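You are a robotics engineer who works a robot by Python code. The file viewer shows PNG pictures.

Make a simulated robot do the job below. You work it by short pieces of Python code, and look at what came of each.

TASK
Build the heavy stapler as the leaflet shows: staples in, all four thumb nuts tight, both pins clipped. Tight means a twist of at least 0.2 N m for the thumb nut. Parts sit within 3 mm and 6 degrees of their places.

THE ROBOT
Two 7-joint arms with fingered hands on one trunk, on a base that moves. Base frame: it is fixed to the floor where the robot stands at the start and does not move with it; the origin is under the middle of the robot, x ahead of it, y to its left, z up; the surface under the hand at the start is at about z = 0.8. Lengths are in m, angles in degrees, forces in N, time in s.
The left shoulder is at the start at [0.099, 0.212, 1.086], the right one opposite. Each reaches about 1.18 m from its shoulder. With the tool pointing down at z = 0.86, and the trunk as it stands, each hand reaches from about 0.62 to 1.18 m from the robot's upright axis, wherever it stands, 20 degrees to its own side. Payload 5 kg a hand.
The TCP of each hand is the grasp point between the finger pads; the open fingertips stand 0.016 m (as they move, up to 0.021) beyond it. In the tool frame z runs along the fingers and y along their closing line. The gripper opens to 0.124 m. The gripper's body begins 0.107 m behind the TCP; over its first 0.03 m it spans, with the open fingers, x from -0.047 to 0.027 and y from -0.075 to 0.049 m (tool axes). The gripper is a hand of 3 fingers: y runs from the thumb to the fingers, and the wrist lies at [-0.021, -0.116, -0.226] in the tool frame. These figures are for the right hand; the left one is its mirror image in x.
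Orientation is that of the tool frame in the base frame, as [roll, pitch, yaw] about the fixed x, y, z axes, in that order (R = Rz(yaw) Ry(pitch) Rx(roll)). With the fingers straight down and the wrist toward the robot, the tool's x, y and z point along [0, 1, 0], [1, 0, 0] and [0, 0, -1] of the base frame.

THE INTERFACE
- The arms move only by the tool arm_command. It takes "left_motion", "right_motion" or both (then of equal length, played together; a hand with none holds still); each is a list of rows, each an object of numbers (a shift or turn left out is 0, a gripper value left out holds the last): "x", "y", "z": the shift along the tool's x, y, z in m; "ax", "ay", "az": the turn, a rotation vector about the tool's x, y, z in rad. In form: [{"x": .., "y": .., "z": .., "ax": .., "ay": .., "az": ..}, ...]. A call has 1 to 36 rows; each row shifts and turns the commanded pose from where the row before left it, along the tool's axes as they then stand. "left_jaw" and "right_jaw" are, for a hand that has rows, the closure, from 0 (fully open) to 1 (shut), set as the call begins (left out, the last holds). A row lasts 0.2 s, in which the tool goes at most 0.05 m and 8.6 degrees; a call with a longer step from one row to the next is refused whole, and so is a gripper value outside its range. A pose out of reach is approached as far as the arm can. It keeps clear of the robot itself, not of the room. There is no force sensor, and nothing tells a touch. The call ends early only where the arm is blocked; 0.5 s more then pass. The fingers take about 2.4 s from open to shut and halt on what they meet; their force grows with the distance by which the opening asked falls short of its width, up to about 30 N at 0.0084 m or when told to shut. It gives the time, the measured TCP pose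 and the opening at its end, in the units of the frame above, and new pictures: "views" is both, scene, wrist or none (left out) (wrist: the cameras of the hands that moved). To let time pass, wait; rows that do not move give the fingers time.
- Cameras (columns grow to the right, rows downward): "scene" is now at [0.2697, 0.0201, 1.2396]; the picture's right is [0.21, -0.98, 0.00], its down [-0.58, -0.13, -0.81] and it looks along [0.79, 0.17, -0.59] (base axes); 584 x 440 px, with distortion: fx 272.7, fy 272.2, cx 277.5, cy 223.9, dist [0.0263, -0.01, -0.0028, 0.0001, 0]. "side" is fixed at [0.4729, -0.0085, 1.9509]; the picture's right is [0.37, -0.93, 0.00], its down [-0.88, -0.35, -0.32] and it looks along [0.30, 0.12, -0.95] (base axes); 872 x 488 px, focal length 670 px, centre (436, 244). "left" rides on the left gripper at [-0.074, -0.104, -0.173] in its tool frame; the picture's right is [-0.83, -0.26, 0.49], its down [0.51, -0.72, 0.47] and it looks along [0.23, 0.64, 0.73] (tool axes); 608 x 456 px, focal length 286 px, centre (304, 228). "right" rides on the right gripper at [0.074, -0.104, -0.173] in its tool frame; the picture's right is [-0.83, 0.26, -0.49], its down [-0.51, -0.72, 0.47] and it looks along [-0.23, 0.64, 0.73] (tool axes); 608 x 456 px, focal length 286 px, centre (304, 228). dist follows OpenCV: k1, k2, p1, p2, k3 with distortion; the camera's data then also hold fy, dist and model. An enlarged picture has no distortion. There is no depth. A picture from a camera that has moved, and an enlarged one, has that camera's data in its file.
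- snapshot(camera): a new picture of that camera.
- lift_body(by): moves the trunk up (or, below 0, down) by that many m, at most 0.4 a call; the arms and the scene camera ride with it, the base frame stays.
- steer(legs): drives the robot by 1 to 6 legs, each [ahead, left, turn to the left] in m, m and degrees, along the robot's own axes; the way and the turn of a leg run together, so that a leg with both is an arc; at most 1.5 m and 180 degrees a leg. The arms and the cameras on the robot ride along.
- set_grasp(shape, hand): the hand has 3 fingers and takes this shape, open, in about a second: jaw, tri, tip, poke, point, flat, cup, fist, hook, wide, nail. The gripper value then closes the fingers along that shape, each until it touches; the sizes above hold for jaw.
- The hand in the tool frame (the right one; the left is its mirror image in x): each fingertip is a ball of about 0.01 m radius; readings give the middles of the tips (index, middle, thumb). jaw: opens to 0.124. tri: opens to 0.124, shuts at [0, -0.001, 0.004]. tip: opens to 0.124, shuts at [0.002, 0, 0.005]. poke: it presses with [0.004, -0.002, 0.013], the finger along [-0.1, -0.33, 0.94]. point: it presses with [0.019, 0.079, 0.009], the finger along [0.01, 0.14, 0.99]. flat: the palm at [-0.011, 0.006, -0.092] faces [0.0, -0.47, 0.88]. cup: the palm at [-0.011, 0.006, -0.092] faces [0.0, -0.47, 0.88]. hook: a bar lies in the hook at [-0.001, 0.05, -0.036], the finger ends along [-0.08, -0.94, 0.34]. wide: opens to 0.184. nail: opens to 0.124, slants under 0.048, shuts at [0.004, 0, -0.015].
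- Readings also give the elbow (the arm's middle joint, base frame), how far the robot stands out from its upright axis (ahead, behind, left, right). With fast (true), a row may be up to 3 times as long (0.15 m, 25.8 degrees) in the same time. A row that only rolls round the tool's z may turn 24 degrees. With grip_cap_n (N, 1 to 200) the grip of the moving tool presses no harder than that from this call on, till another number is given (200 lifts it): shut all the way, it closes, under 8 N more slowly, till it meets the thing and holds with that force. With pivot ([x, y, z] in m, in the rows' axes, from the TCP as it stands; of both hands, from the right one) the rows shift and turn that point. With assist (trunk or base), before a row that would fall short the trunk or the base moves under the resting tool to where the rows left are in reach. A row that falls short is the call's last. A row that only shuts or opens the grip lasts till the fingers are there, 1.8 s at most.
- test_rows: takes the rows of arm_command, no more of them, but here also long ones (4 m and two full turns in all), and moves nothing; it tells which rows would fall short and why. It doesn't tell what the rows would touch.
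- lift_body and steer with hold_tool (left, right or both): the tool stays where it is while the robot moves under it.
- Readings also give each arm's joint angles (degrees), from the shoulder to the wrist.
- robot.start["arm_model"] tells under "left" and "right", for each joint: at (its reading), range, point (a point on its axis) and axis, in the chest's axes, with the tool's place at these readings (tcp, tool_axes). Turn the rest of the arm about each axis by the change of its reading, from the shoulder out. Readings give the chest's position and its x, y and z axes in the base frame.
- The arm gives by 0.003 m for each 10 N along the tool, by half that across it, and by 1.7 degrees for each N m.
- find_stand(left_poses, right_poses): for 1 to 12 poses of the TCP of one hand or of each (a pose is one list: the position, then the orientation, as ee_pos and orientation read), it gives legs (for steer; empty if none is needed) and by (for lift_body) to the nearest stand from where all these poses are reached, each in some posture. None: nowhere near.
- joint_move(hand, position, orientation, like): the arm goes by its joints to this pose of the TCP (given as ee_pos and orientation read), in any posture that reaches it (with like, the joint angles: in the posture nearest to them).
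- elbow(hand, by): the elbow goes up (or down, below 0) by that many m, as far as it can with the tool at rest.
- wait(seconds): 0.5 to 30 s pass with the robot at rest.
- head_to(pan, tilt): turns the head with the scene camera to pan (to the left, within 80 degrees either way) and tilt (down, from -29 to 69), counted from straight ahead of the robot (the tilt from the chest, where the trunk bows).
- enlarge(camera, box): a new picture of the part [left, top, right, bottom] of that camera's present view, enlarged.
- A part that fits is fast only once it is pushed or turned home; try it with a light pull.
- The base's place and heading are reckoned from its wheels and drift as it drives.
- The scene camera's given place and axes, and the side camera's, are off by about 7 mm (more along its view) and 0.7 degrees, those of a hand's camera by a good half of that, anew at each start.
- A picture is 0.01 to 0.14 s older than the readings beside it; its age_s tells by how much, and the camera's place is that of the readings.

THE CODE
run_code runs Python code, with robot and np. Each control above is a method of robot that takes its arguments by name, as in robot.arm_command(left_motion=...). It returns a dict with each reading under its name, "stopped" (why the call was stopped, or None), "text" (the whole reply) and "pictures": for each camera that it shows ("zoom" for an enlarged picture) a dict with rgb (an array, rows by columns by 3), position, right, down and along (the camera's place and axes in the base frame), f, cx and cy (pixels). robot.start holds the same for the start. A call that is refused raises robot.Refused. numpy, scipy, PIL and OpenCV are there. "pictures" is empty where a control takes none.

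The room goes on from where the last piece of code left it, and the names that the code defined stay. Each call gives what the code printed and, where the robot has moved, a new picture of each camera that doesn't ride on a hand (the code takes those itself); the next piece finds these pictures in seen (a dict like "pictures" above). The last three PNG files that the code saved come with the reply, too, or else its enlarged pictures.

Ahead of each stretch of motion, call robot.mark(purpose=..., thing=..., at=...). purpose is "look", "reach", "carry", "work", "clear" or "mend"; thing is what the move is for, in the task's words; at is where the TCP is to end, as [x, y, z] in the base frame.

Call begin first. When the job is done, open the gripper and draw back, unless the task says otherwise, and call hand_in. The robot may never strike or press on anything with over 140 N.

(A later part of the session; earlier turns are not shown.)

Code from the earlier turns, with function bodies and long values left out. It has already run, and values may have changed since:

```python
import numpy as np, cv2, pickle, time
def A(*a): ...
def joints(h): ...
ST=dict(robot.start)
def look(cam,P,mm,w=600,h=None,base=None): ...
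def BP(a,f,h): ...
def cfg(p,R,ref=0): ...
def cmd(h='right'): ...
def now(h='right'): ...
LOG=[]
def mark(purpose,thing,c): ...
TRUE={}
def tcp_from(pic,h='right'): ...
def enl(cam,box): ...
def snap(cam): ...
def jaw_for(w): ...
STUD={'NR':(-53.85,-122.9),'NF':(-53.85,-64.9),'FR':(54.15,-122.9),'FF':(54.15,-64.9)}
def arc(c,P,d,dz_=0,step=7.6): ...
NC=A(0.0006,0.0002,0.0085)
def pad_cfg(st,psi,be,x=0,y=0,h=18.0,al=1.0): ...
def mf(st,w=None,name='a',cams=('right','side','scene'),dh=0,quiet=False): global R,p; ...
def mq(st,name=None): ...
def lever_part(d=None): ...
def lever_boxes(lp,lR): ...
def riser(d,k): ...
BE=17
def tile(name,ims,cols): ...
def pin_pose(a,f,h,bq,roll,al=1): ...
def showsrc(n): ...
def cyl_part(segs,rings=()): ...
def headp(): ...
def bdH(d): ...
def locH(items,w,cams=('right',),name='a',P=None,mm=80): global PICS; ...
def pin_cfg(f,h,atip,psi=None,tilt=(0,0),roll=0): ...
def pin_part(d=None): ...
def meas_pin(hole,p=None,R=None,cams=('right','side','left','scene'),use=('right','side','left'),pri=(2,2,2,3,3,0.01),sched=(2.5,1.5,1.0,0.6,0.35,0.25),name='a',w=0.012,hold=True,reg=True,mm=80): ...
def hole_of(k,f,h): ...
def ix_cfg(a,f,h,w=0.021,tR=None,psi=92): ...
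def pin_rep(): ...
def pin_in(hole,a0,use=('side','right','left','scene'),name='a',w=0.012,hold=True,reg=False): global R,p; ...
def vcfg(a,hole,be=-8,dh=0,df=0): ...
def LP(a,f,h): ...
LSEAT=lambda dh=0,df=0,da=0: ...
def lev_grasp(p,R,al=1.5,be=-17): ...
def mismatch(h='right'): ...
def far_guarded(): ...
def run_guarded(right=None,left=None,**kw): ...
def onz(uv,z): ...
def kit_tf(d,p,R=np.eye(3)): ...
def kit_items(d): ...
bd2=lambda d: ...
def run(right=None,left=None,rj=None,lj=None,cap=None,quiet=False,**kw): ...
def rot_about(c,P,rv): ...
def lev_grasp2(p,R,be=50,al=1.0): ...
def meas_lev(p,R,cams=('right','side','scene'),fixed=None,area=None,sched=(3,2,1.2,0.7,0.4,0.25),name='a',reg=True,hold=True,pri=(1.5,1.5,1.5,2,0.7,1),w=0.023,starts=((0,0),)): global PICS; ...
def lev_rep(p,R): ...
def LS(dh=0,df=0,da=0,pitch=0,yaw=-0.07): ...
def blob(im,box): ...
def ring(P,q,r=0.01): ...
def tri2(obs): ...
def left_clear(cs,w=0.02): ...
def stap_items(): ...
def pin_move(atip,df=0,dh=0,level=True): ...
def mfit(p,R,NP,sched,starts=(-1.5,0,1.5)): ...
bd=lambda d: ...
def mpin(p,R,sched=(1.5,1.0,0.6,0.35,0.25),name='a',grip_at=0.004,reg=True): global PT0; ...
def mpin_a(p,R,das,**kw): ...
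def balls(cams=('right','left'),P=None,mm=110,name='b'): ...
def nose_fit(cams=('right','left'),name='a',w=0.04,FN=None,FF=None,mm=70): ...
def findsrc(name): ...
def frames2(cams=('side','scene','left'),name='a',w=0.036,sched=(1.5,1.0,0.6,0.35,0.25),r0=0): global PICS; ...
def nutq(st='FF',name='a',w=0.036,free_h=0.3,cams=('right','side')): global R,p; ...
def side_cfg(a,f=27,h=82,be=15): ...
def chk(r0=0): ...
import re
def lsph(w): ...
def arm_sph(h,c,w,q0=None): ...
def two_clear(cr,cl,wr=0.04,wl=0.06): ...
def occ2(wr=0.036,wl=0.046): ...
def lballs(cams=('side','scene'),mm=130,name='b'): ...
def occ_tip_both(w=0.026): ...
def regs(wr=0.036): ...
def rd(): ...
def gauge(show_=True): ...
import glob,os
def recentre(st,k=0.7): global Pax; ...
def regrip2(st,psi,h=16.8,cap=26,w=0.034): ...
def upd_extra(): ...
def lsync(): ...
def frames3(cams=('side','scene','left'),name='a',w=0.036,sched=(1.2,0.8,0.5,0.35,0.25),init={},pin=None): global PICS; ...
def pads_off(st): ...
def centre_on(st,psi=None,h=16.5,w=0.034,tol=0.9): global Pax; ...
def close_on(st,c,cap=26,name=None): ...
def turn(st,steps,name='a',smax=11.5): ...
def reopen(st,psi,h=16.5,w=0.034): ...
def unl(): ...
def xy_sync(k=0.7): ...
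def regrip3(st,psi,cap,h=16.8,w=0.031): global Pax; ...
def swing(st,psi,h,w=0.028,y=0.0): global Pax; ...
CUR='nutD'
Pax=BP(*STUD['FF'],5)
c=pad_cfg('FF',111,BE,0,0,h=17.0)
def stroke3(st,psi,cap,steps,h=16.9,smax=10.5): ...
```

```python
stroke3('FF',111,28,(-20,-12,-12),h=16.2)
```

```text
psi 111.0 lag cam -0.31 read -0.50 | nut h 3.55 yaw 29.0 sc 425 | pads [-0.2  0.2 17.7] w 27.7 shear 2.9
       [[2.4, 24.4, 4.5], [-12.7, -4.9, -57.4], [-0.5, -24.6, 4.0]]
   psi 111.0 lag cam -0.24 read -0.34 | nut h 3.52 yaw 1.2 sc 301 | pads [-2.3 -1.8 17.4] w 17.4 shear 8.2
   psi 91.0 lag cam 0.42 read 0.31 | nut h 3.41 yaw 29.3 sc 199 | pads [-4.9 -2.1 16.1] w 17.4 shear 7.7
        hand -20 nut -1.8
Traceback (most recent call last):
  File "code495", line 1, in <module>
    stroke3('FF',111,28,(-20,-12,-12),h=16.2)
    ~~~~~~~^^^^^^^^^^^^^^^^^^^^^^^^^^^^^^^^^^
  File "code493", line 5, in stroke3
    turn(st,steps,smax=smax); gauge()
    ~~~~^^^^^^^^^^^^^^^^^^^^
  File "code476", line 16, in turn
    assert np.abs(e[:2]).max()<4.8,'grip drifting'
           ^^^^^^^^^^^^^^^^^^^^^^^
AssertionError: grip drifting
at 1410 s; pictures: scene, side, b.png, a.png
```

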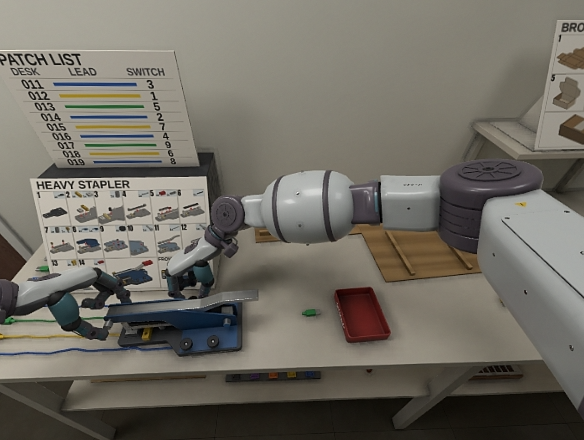

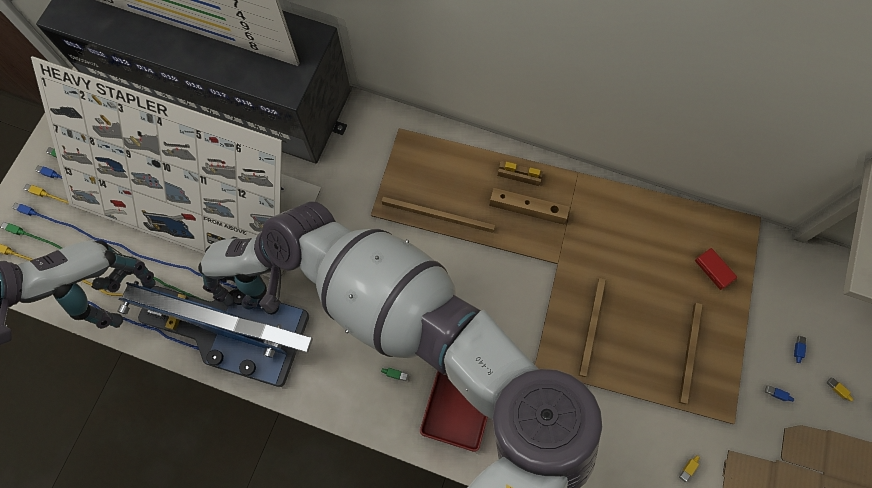

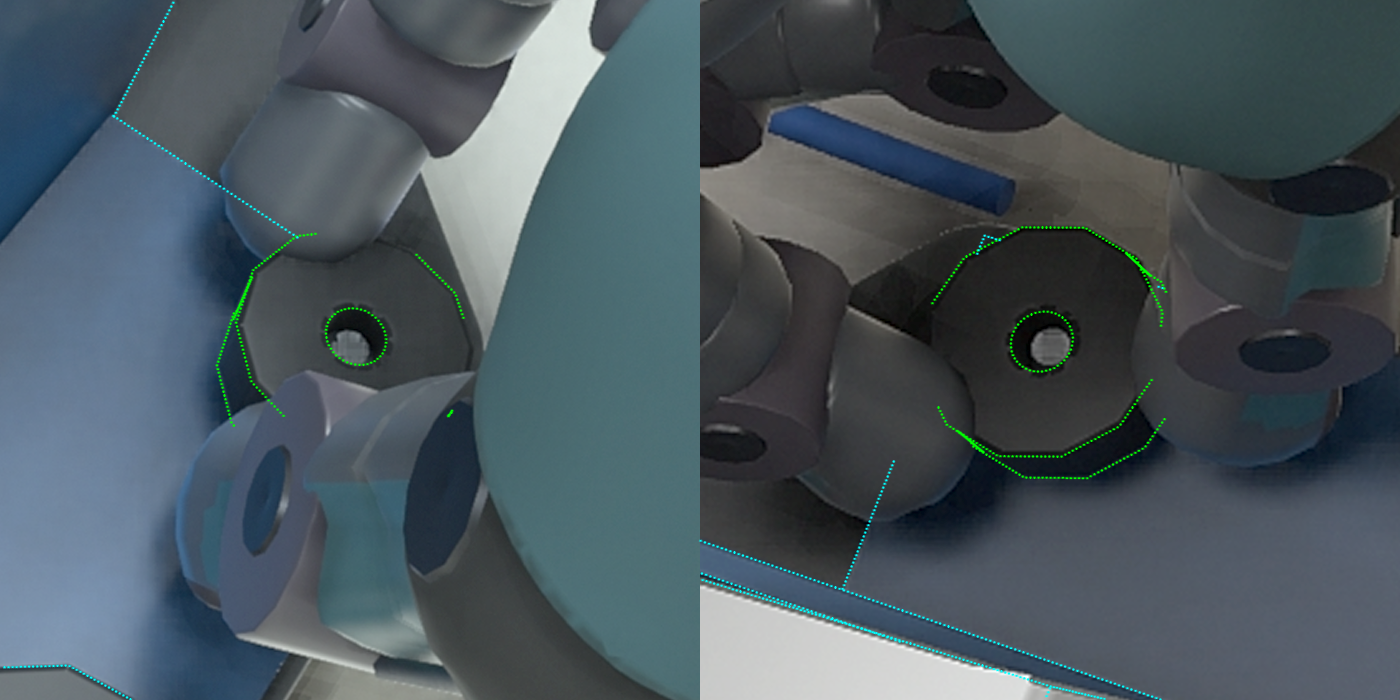

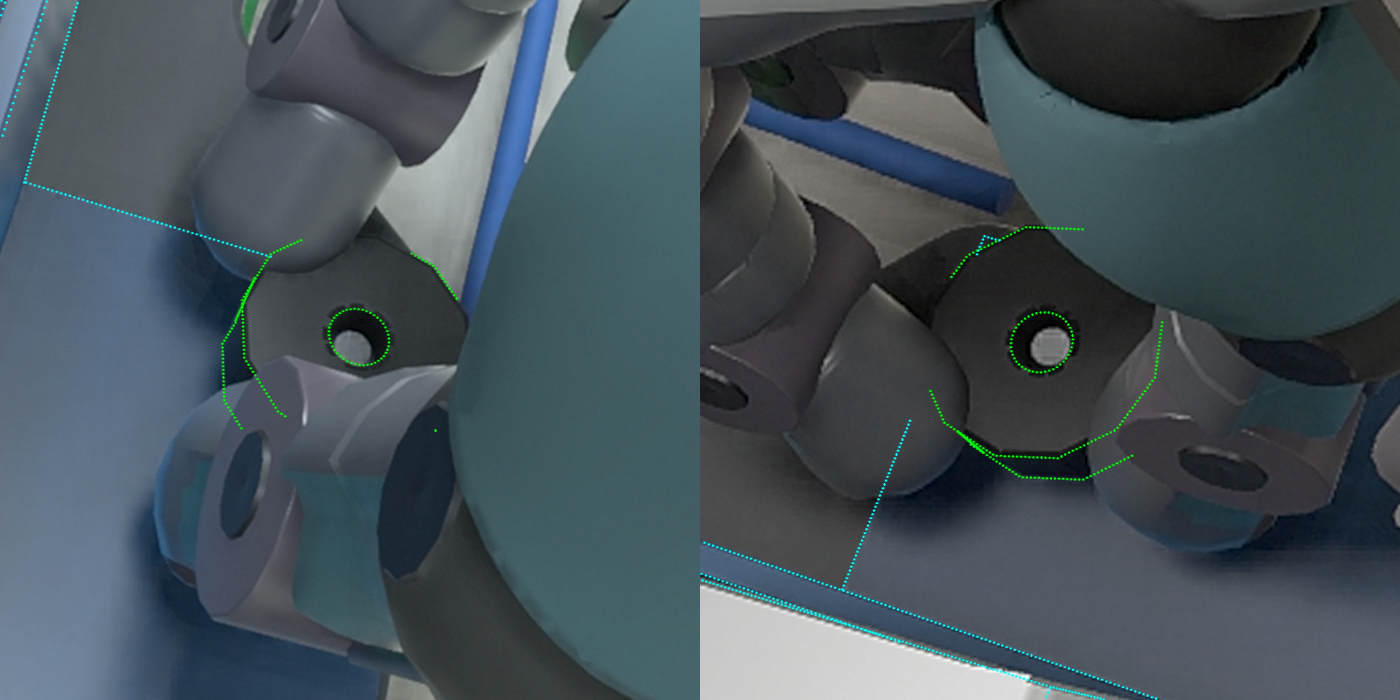

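```python
def stroke4(st,psi,cap,steps,h=16.6,x=-1.0,smax=10.5):
    swing(st,psi,h+0.3,w=0.031); e=pads_off(st); assert np.abs(e[:2]).max()<4,'off centre'
    xy_sync(0.8); c=pad_cfg(st,psi,BE,x,0.2,h=h); run(right=[c]*2,quiet=True,rj=jaw_for(0.022),cap=8); run(right=[c]*3,rj=1.0,cap=cap,quiet=True); nutq(st,name='b',w=0.024)
    ft=np.array(ST['right_fingertips'])*1e3; assert np.abs(pads_off(st)[:2]).max()<3 and abs(ft[0,0]-ft[2,0]-1.5)<4.5,'bad grip'
    turn(st,steps,smax=smax); gauge()
stroke4('FF',111,27,(-20,-12,-12))
```

```text
psi 111.0 lag cam -0.16 read -0.27 | nut h 3.57 yaw 26.4 sc 466 | pads [ 0.  -0.2 17.8] w 30.1 shear -0.7
       [[0.8, 26.2, 4.8], [-13.6, -4.5, -56.7], [1.5, -27.3, 4.3]]
   psi 111.0 lag cam -0.03 read -0.17 | nut h 3.62 yaw 26.4 sc 375 | pads [ 0.7 -0.7 17.5] w 21.4 shear 2.2
   psi 91.0 lag cam 0.02 read -0.08 | nut h 3.41 yaw 27.6 sc 382 | pads [ 2.7 -0.9 16.6] w 21.3 shear 5.3
        hand -20 nut --1.1
   psi 79.0 lag cam 0.16 read 0.12 | nut h 3.49 yaw 28.0 sc 308 | pads [ 2.1 -0.9 16.3] w 21.0 shear 5.8
        hand -12 nut --0.4
   psi 67.0 lag cam 0.12 read 0.44 | nut h 3.46 yaw 23.4 sc 224 | pads [ 0.2 -1.2 16.8] w 19.7 shear 5.3
        hand -12 nut -4.6
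   gauge near-inner/far-outer: nose -10.12 14.20 | mid -12.67 14.54 | back -12.40 14.78
at 1418 s; pictures: scene, side, b.png, a.png
```

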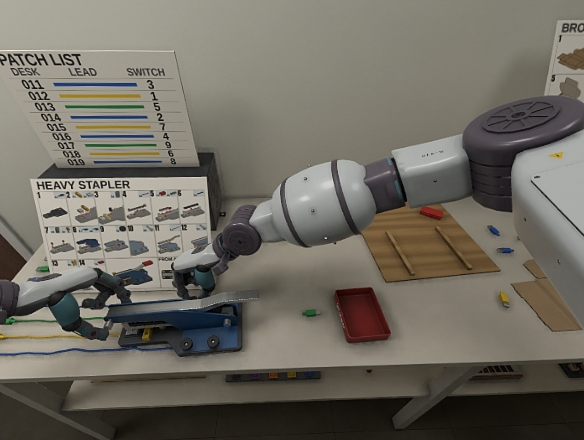

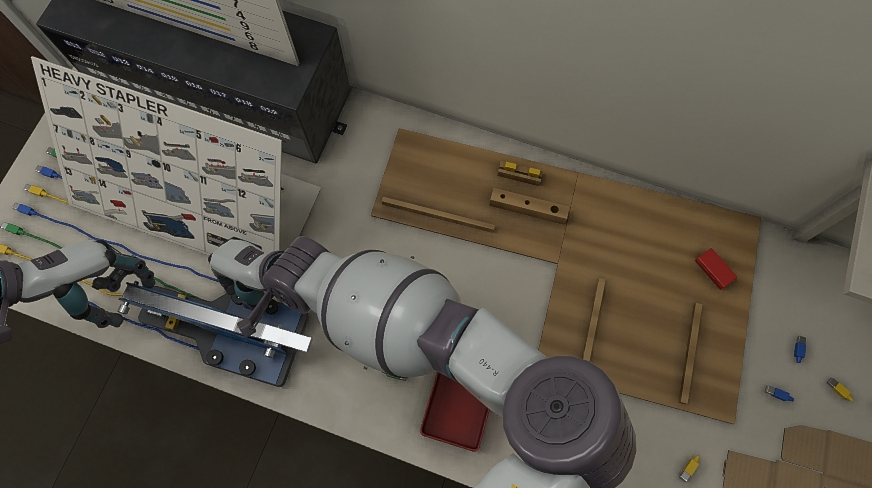

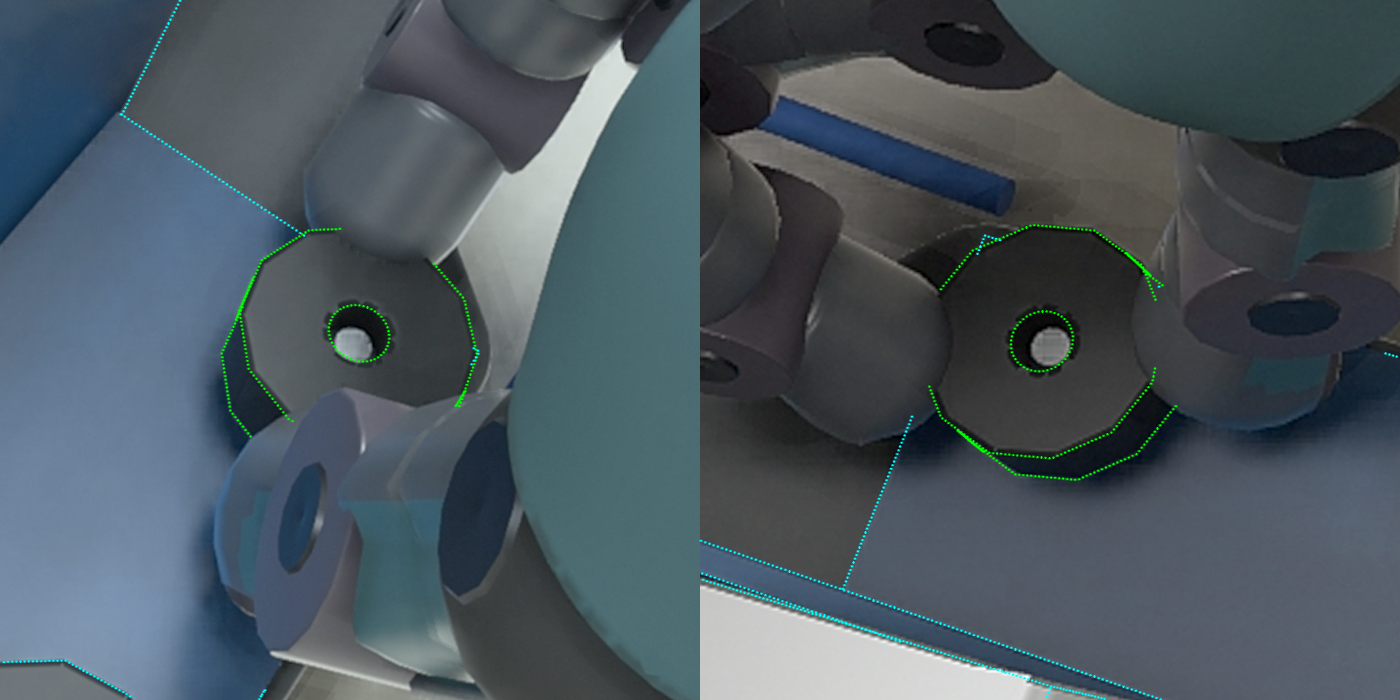

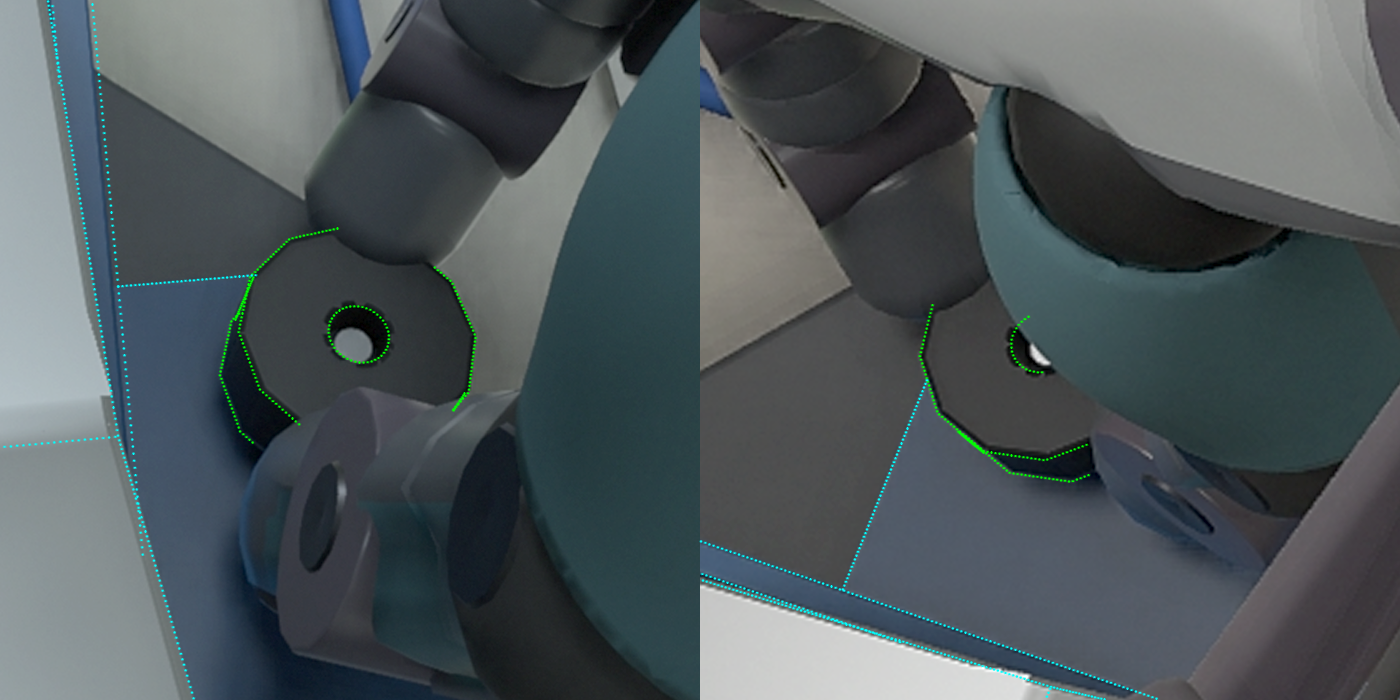

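```python
def take_hard(st,psi,h=15.8,x=-0.6):
    swing(st,psi,h+0.2,w=0.029); e=pads_off(st); assert np.abs(e[:2]).max()<4,'off centre'
    xy_sync(0.8); c=pad_cfg(st,psi,BE,x,0.2,h=h); run(right=[c]*5,rj=1.0,cap=200,quiet=True); nutq(st,name='b',w=0.024); print('      ',np.round(np.array(ST['right_fingertips'])*1e3,1).tolist(),np.round((now()-cmd())*A(1e3,1e3,1e3,1,1,1),1))
take_hard('FF',111)
```

```text
psi 111.0 lag cam 0.27 read 0.23 | nut h 3.51 yaw 25.7 sc 455 | pads [-0.7  0.1 17.2] w 33.1 shear 2.2
       [[2.6, 25.0, 5.4], [-13.4, -3.8, -56.9], [0.4, -26.1, 3.6]]
   psi 111.0 lag cam 0.46 read 0.30 | nut h 3.64 yaw 25.7 sc 359 | pads [ 1.1 -1.1 17.4] w 20.8 shear 4.1
       [[4.1, 19.3, 5.3], [-12.6, -3.6, -62.8], [0.0, -19.1, 3.1]] [-0.4 -2.7  0.1  0.3  0.1 -0.4]
at 1422 s; pictures: scene, side, b.png
```

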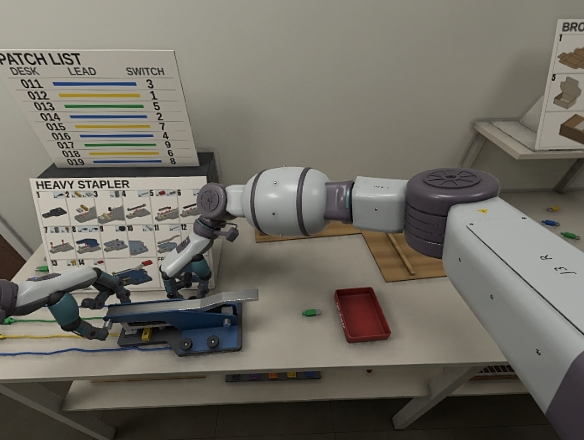

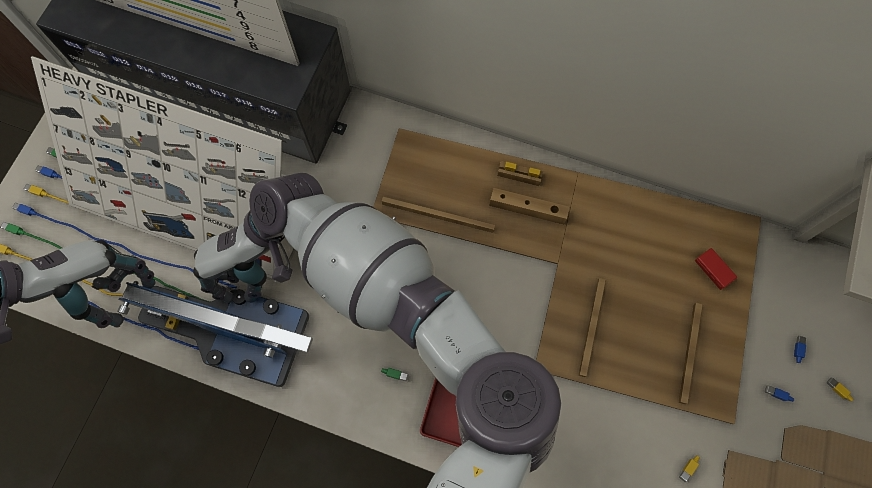

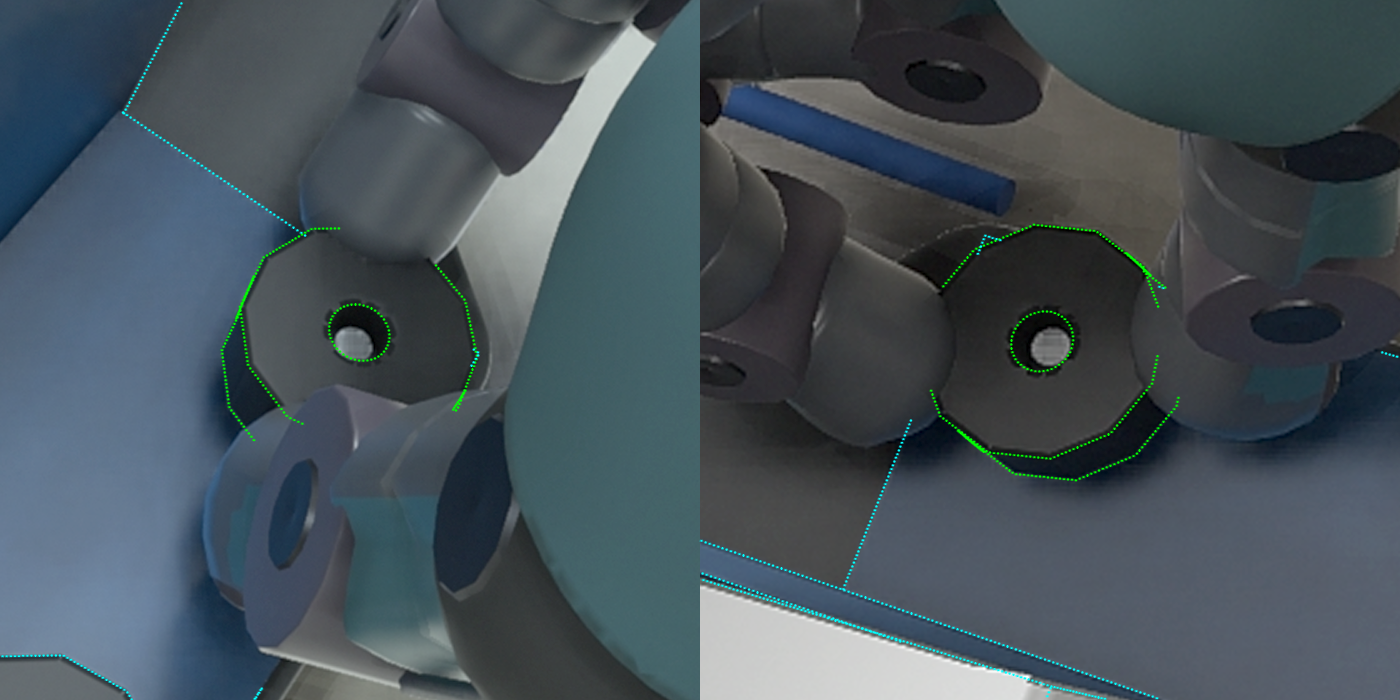

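```python
def fpic():
    b=snap('right'); q=enl('right',[304,228-10,304+200,228+140]) if False else None
    p,R=tcp_from(b); return look('right',p+R@NC,70,600,700,base=b)
FP=[fpic()]; LG=[]
def lagrec(tag):
    nutq('FF',name=None,w=0.024); tp,tR=TRUE['right']; LG.append((tag,cfg(tp,tR,cmd()[3])[3]-cmd()[3],now()[3]-cmd()[3],joints('right').copy())); FP.append(fpic())
mark('mend','thumb nut',cmd())
for d in(-12,-12,-10):
    run(right=arc(cmd(),Pax,d),quiet=True); lagrec(d)
    if np.abs(pads_off('FF')[:2]).max()>4.5: break
tile('a',FP,len(FP))
```

```text
psi 99.0 lag cam 0.69 read 0.70 | nut h 3.44 yaw 23.5 sc 339 | pads [-0.2 -0.5 17.3] w 18.9 shear 5.0
   psi 87.0 lag cam -0.00 read 0.53 | nut h 3.57 yaw 24.1 sc 360 | pads [ 2.8 -2.1 17.7] w 19.7 shear 4.3
   psi 77.0 lag cam 0.54 read 0.46 | nut h 3.41 yaw 24.6 sc 279 | pads [ 1.6 -1.3 16.1] w 19.4 shear 2.9
at 1425 s; pictures: scene, side
```

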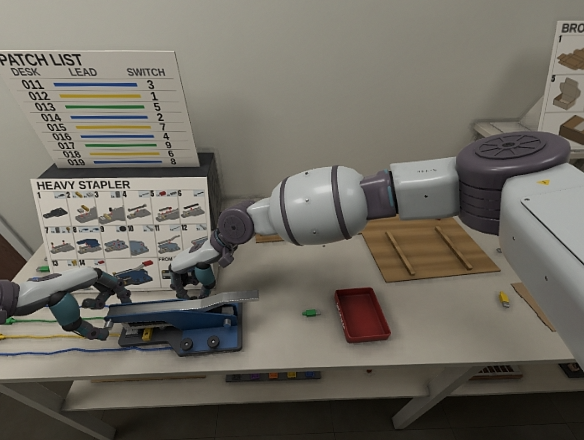

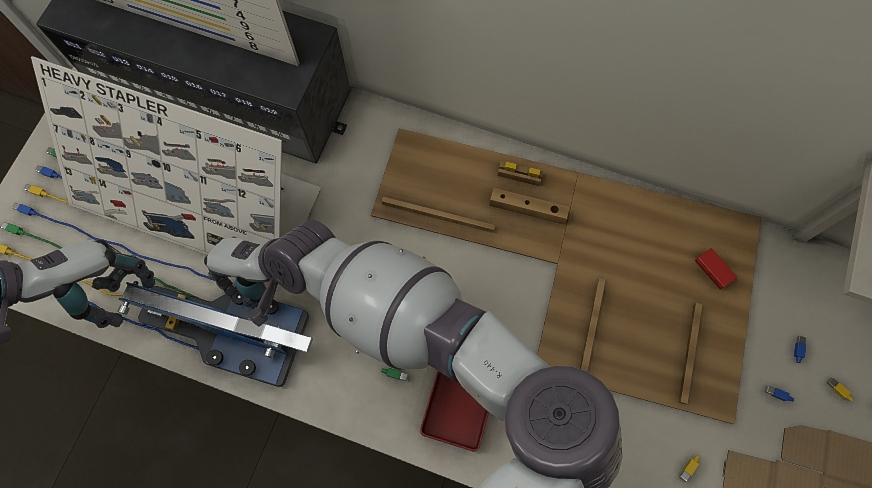

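```python
print(len(FP),[type(f) for f in FP],[f.rgb.shape for f in FP]); tile('d',FP,len(FP)); print(os.getcwd(),sorted(os.listdir('.'))[:40])
for t in LG: print(t)
```

```text
4 [<class 'Pic'>, <class 'Pic'>, <class 'Pic'>, <class 'Pic'>] [(700, 600, 3), (700, 600, 3), (700, 600, 3), (700, 600, 3)]
/workdir/runs/start0 ['.link', '.mark', '.new', '.shown', 'M0.pkl', 'a.png', 'b.png', 'c.png', 'd.png', 'mylib.py', 'mylib10.py', 'mylib11.py', 'mylib12.py', 'mylib13.py', 'mylib14.py', 'mylib15.py', 'mylib16.py', 'mylib17.py', 'mylib18.py', 'mylib19.py', 'mylib2.py', 'mylib3.py', 'mylib4.py', 'mylib5.py', 'mylib6.py', 'mylib7.py', 'mylib8.py', 'mylib9.py', 'now.json', 'pics', 'printed.txt']
(-12, np.float64(0.689981353086921), np.float64(0.6973358864680677), array([ 103.4,   13.9, -101.4,   84.1,  118.8,  -51.4,  -39.9]))
(-12, np.float64(-0.0017517868845970952), np.float64(0.5250201915488333), array([ 105.9,   16.4, -105.6,   89.3,  115. ,  -40.6,  -26.2]))
(-10, np.float64(0.5368967973641929), np.float64(0.46473718113537643), array([ 109.7,   17.5, -111.1,   94.3,  108.2,  -30.7,  -10.5]))
at 1425 s; pictures: none, as the robot has not moved
```

View /workdir/runs/start0/d.png

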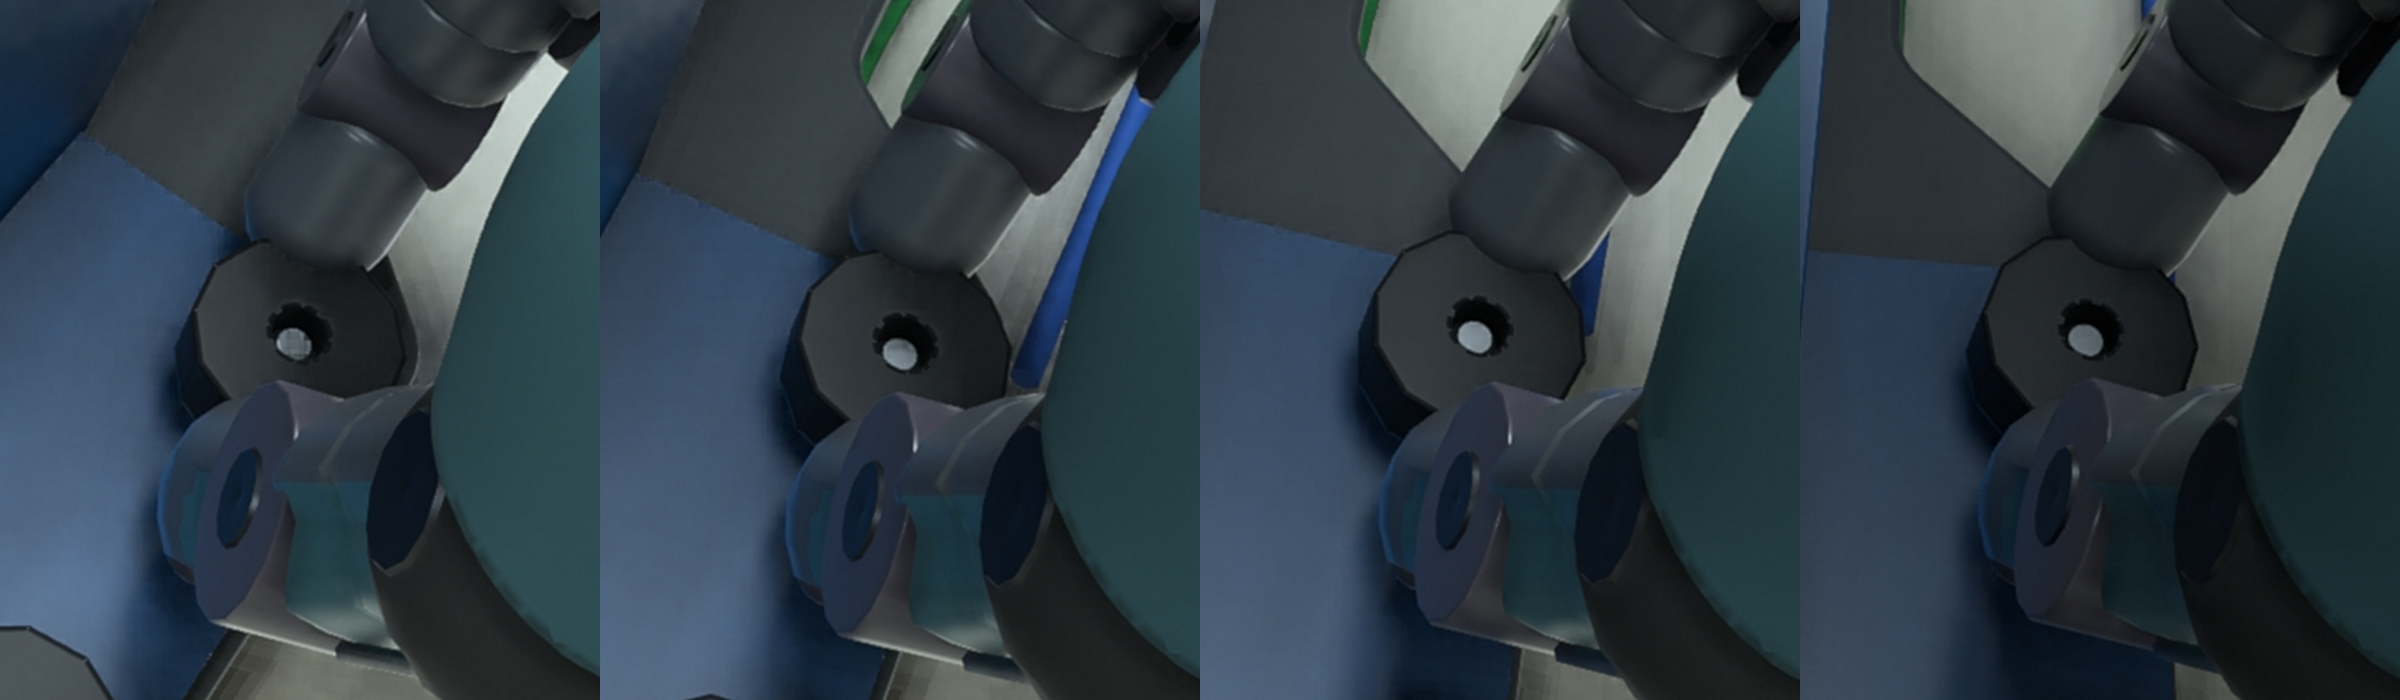

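```python
for t in LOG[-44:]:
    m=re.search(r'^t: (.*)\n[\s\S]*right_ee_pos: (.*)\nright_orientation: (.*)\nright_gripper_width: (.*)\n.*\nright_fingertips: (.*)',t); g_=m.groups(); ft=np.array(eval(g_[4]))*1e3
    print(g_[0],g_[1],g_[2],g_[3],ft[0].round(1),ft[2].round(1),ft[1,2].round(1))
```

```text
1347.6 [0.6172, 0.3479, 0.8386] [178.5, -16.8, -151.6] 0.02 [ 2.  17.3  4. ] [  0.3 -21.    3.4] -68.2
1348.7 [0.616, 0.3468, 0.8395] [179.0, -16.9, -167.0] 0.0195 [ 2.3 17.   5.6] [ -3.7 -20.1   2.7] -70.3
1349.7 [0.6163, 0.3468, 0.8397] [178.8, -17.1, 177.8] 0.0191 [ 2.3 17.   5.6] [ -3.7 -20.1   2.7] -70.3
1350.8 [0.6178, 0.3448, 0.8392] [178.8, -17.2, 163.0] 0.0192 [ 2.4 17.7  5.6] [ -3.3 -20.4   3.2] -70.3
1354.0 [0.6171, 0.3491, 0.8385] [178.8, -16.7, -151.8] 0.0331 [ 0.9 25.6  4.8] [  0.7 -26.7   3.2] -57.1
1356.1 [0.616, 0.3491, 0.8389] [178.9, -16.7, -151.8] 0.0199 [ 2.5 16.   4.8] [ -0.7 -22.8   2.8] -70.5
1357.4 [0.6198, 0.3473, 0.8392] [178.8, -16.7, -173.5] 0.019 [ 1.5 16.1  5.9] [ -2.4 -20.9   3.2] -71.6
1358.5 [0.6181, 0.3474, 0.8391] [178.9, -17.1, 174.7] 0.019 [ 2.3 17.5  5.8] [ -2.  -20.9   2. ] -71.6
1359.5 [0.6178, 0.3458, 0.8383] [178.6, -16.9, 162.8] 0.019 [ 3.3 16.5  3.9] [ -2.  -20.9   2. ] -71.6
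1362.8 [0.6171, 0.3478, 0.8373] [178.7, -16.9, -148.4] 0.0273 [ 1.1 24.3  5.3] [  0.2 -25.5   4. ] -56.9
1364.6 [0.6185, 0.3482, 0.8381] [179.0, -16.8, -148.5] 0.0147 [ 3.4 17.7  4.6] [ -0.2 -19.4   3.9] -68.7
1365.9 [0.6179, 0.3451, 0.8394] [179.2, -16.9, -166.2] 0.0141 [ 4.8 18.   6.1] [ -5.3 -19.7   2.5] -71.5
1366.9 [0.6181, 0.3447, 0.8396] [179.4, -16.5, -175.7] 0.0139 [ 4.8 18.   6.1] [ -5.3 -19.7   2.5] -71.5
1367.9 [0.6247, 0.3451, 0.8397] [178.9, -16.5, 174.2] 0.014 [ 3.6 18.2  6.4] [ -2.1 -18.2   2.8] -71.5
1371.7 [0.6143, 0.4051, 0.8396] [178.7, -16.6, -153.9] 0.0341 [ 0.9 26.   4.8] [  0.3 -26.7   2.8] -57.2
1377.2 [0.5922, 0.4127, 0.8393] [178.6, -17.0, -176.5] 0.0274 [ 1.5 24.4  4.8] [  1.1 -22.8   2.5] -55.6
1382.2 [0.6113, 0.4047, 0.8406] [178.5, -16.8, -158.8] 0.0294 [ 1.5 24.4  4.8] [  0.2 -25.9   3. ] -55.6
1384.0 [0.6113, 0.4044, 0.8387] [178.7, -16.9, -158.8] 0.0192 [ 3.4 18.5  5.2] [ -0.6 -20.6   3.3] -68.9
1385.3 [0.6115, 0.4041, 0.8387] [178.9, -16.7, -174.5] 0.019 [ 3.4 18.5  5.2] [ -0.6 -20.6   3.3] -70.5
1386.5 [0.6106, 0.4046, 0.839] [178.5, -17.2, 169.7] 0.0188 [ 3.4 18.5  5.2] [ -0.6 -20.6   3.3] -70.5
1387.6 [0.6092, 0.4032, 0.8388] [178.7, -17.2, 154.4] 0.0187 [ 3.6 17.7  4.9] [  2.9 -19.5   3.3] -70.5
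1391.2 [0.6121, 0.4043, 0.8395] [178.6, -16.6, -158.6] 0.0294 [ 1.2 24.6  4.6] [  0.4 -26.4   4. ] -57.1
1393.1 [0.6116, 0.4038, 0.839] [178.6, -16.7, -158.7] 0.021 [ 1.8 18.6  4.4] [  0.1 -19.7   3.3] -70.0
1394.3 [0.6116, 0.4025, 0.8402] [178.7, -17.1, 179.4] 0.0203 [ 1.8 18.6  4.4] [ -5.5 -18.8   2.3] -71.2
1395.5 [0.6133, 0.4021, 0.8384] [179.0, -16.8, 157.7] 0.0199 [ 1.8 18.6  4.4] [ -3.2 -18.9   3.4] -71.2
1398.8 [0.6127, 0.4042, 0.8398] [178.6, -16.7, -158.7] 0.031 [ 2.1 24.2  4.7] [  1.6 -24.8   2.3] -57.2
1400.5 [0.6128, 0.4037, 0.8395] [178.7, -16.9, -158.4] 0.0198 [ 1.6 17.8  3.9] [ -0.2 -19.9   3. ] -65.6
1401.7 [0.6109, 0.4035, 0.8403] [179.1, -16.8, -178.2] 0.0191 [ 2.9 17.8  4.5] [ -3.8 -19.5   3.2] -70.9
1402.7 [0.6114, 0.4031, 0.8403] [178.7, -16.9, 170.1] 0.0191 [ 2.9 17.8  4.5] [ -2.8 -19.4   3.3] -70.9
1403.8 [0.6129, 0.4011, 0.838] [178.8, -17.3, 157.8] 0.0189 [ 4.3 19.6  4.6] [ -0.8 -18.8   3.3] -70.9
1407.1 [0.612, 0.4056, 0.8403] [178.6, -16.8, -159.0] 0.0277 [ 2.4 24.4  4.5] [ -0.5 -24.6   4. ] -57.4
1408.6 [0.611, 0.4019, 0.839] [178.8, -16.9, -158.9] 0.0174 [ 7.3 15.8  4.7] [ -0.9 -19.6   2.6] -67.9
1409.9 [0.6087, 0.4018, 0.8385] [179.0, -17.4, -178.3] 0.0174 [ 8.3 14.6  5. ] [  0.6 -17.4   2.9] -71.3
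1412.6 [0.6134, 0.4049, 0.8409] [178.7, -17.0, -158.8] 0.0301 [ 0.8 26.2  4.8] [  1.5 -27.3   4.3] -56.7
1413.5 [0.6117, 0.4042, 0.8384] [178.7, -16.9, -158.9] 0.0242 [ 1.9 20.2  5.4] [  0.5 -22.8   3.4] -63.3
1414.3 [0.6113, 0.4037, 0.8383] [178.7, -16.9, -158.7] 0.0214 [ 1.7 18.8  3.6] [ -0.5 -20.4   2.7] -70.3
1415.6 [0.6153, 0.4029, 0.8387] [178.7, -17.1, -178.6] 0.0213 [ 2.1 18.4  3.6] [ -3.2 -19.5   2.2] -70.4
1416.7 [0.6146, 0.4036, 0.8389] [178.7, -17.2, 169.6] 0.021 [ 2.1 18.4  3.6] [ -3.7 -18.8   2.2] -70.4
1417.7 [0.6131, 0.4026, 0.8409] [178.4, -17.1, 158.0] 0.0197 [ 2.4 19.3  4.7] [ -2.9 -17.8   1.9] -70.4
1420.8 [0.6124, 0.4048, 0.8377] [178.7, -16.6, -158.3] 0.0331 [ 2.6 25.   5.4] [  0.4 -26.1   3.6] -56.9
1422.2 [0.6137, 0.4036, 0.8385] [178.6, -16.7, -158.2] 0.0208 [ 4.1 19.3  5.3] [  0.  -19.1   3.1] -62.8
1423.2 [0.6137, 0.4045, 0.8387] [178.6, -17.0, -169.8] 0.0189 [ 2.3 18.1  4.6] [ -2.7 -19.6   3.6] -70.8
1424.1 [0.6157, 0.402, 0.8381] [178.7, -17.1, 178.0] 0.0197 [ 2.3 18.1  4.6] [ -2.  -18.9   2.5] -71.1
1425.1 [0.6143, 0.4015, 0.8382] [178.8, -16.6, 167.9] 0.0194 [ 2.3 18.1  4.6] [ -0.6 -18.2   2. ] -71.1
at 1425 s; pictures: none, as the robot has not moved
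```

```python
for n in ['swing','take_hard','turn','pad_cfg','nutq','pads_off','unl','xy_sync','regs','stroke4','arc']:
    try:
        findsrc(n)
    except Exception as e:
        print(n,e)
print(cmd('right'),now('right'),CUR)
```

```text
[ 0.619   0.4036  0.8345 77.      1.     17.    ] [ 0.6191  0.4009  0.8344 77.4647  1.0162 16.413 ] nutD
at 1425 s; pictures: none, as the robot has not moved
```

```python
for n in ['swing','take_hard','turn','pad_cfg','nutq','pads_off','unl','xy_sync','regs','stroke4','arc']:
    try:
        print(findsrc(n))
    except Exception as e:
        print(n,e)
```

```text
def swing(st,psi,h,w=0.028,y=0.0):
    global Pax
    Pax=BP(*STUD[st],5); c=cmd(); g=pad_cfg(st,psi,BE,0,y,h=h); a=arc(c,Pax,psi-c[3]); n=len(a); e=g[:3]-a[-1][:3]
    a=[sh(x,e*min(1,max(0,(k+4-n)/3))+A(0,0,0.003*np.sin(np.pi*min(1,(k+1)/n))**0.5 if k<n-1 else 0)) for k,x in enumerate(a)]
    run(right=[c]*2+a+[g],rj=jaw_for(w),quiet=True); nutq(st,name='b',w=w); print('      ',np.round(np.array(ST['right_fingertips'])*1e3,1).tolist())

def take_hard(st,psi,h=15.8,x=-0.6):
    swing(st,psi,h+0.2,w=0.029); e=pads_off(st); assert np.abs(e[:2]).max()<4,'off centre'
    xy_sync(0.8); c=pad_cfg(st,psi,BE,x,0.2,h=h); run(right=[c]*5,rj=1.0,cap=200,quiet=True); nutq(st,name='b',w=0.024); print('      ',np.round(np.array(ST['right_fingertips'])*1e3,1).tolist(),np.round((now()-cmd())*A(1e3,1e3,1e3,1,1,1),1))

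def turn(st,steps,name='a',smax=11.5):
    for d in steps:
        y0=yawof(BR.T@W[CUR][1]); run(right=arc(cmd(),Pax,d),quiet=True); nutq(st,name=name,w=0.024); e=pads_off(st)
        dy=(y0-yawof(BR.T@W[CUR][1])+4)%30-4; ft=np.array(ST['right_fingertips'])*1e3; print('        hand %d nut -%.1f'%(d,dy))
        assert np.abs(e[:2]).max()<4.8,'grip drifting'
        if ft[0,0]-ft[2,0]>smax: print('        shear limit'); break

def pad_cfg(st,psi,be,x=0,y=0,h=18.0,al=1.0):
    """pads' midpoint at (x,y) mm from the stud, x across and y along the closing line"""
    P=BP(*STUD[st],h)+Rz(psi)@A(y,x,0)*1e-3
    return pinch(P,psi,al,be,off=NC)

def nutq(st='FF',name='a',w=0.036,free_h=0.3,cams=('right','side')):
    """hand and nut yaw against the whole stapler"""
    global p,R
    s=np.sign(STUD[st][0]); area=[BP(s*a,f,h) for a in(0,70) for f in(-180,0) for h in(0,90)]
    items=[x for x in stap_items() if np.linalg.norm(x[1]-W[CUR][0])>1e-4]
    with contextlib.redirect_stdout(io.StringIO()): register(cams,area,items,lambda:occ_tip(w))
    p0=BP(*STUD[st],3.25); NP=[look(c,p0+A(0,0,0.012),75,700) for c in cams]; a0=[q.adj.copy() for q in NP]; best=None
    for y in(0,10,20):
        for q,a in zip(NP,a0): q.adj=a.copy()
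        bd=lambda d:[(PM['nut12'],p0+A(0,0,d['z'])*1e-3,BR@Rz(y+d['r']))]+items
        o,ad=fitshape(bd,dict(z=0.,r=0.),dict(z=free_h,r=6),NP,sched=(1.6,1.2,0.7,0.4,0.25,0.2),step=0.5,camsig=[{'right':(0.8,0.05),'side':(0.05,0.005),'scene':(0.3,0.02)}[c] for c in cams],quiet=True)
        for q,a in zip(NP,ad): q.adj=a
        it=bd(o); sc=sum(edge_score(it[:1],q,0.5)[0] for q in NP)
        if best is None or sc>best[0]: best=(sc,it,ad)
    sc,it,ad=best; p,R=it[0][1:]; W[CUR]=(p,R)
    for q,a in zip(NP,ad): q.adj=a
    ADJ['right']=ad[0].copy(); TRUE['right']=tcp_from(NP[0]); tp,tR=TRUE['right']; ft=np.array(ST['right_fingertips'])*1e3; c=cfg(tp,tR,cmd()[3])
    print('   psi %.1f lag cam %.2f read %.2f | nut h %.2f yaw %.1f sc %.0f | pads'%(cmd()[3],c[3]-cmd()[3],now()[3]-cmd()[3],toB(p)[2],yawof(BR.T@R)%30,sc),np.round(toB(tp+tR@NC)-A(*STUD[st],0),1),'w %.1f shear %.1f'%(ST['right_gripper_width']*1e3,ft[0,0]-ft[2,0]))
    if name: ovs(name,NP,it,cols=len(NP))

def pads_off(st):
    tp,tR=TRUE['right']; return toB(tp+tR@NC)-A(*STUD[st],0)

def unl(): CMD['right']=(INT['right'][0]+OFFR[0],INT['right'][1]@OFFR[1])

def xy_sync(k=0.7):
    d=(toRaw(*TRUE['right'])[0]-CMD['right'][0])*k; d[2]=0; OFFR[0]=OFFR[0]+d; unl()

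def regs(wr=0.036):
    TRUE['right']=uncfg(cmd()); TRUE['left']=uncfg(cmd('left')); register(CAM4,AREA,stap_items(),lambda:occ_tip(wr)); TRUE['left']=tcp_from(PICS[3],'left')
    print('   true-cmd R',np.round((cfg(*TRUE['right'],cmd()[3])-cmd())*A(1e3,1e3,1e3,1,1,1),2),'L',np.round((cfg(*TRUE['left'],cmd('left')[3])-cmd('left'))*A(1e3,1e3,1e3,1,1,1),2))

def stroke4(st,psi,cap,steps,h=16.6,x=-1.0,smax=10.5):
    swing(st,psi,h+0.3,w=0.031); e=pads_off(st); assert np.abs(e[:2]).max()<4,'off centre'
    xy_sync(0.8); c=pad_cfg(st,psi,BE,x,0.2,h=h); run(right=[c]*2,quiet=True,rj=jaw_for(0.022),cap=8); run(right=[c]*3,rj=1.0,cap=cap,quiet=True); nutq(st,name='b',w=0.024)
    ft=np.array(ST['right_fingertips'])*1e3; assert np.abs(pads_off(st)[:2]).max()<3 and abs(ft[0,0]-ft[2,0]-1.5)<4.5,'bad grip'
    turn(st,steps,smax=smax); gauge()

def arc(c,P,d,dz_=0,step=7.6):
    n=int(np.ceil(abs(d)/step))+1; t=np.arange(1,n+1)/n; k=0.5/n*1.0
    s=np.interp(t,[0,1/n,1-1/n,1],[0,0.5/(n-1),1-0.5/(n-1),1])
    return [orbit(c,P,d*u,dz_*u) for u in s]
at 1425 s; pictures: none, as the robot has not moved
```

```python
import linecache
keys=sorted([k for k in linecache.cache if k.startswith('code')],key=lambda k:int(k[4:]))
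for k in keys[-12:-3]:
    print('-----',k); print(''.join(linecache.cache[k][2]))
nutq('FF',name='a',w=0.024)
print(np.round(np.array(ST['right_fingertips'])*1e3,1).tolist())
```

```text
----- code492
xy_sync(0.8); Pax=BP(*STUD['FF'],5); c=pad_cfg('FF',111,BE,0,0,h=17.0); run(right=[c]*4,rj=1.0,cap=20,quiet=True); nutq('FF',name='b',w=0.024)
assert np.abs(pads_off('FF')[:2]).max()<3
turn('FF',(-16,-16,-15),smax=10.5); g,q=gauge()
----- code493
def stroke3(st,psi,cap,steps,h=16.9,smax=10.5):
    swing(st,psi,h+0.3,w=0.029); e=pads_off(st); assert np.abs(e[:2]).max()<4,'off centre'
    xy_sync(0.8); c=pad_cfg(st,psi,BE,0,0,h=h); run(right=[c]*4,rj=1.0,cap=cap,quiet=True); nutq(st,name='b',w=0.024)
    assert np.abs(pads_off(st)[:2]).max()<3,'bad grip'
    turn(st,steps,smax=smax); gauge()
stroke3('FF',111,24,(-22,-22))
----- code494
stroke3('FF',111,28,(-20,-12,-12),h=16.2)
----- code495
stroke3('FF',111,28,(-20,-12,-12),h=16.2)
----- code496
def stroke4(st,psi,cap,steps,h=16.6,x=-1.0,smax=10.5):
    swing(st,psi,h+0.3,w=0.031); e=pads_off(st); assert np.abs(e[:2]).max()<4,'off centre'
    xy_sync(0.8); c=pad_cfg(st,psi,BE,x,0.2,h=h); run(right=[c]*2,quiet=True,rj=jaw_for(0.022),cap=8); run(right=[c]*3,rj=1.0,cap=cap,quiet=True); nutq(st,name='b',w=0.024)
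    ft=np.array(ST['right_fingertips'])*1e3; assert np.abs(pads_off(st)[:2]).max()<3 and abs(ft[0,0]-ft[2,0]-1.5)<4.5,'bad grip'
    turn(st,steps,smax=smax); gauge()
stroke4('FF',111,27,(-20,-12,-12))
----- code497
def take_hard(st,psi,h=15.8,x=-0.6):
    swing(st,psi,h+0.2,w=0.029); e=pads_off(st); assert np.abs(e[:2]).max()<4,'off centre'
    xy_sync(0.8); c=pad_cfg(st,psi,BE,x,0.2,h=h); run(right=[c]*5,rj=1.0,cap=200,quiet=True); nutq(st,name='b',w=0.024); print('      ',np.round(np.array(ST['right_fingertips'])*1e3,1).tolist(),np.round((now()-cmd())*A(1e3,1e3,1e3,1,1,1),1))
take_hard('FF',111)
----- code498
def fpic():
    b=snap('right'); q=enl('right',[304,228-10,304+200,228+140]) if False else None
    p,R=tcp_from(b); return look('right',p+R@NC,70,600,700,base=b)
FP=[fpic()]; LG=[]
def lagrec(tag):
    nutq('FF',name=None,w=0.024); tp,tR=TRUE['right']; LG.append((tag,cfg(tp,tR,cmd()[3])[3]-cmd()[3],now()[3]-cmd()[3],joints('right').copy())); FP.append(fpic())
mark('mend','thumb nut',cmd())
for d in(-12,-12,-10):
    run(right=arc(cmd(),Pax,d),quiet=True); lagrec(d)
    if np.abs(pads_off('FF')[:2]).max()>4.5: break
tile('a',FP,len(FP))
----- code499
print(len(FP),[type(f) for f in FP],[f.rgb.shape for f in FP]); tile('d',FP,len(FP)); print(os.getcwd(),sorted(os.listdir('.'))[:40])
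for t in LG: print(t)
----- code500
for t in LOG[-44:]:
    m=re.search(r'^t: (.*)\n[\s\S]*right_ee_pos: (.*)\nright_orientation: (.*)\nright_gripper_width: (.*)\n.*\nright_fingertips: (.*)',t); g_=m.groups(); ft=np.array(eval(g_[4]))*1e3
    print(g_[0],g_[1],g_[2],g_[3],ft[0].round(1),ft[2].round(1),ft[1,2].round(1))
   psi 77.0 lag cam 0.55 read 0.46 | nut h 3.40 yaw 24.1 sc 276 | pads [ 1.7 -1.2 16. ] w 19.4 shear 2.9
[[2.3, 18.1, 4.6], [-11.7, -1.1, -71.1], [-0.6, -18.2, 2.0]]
at 1425 s; pictures: a.png
```

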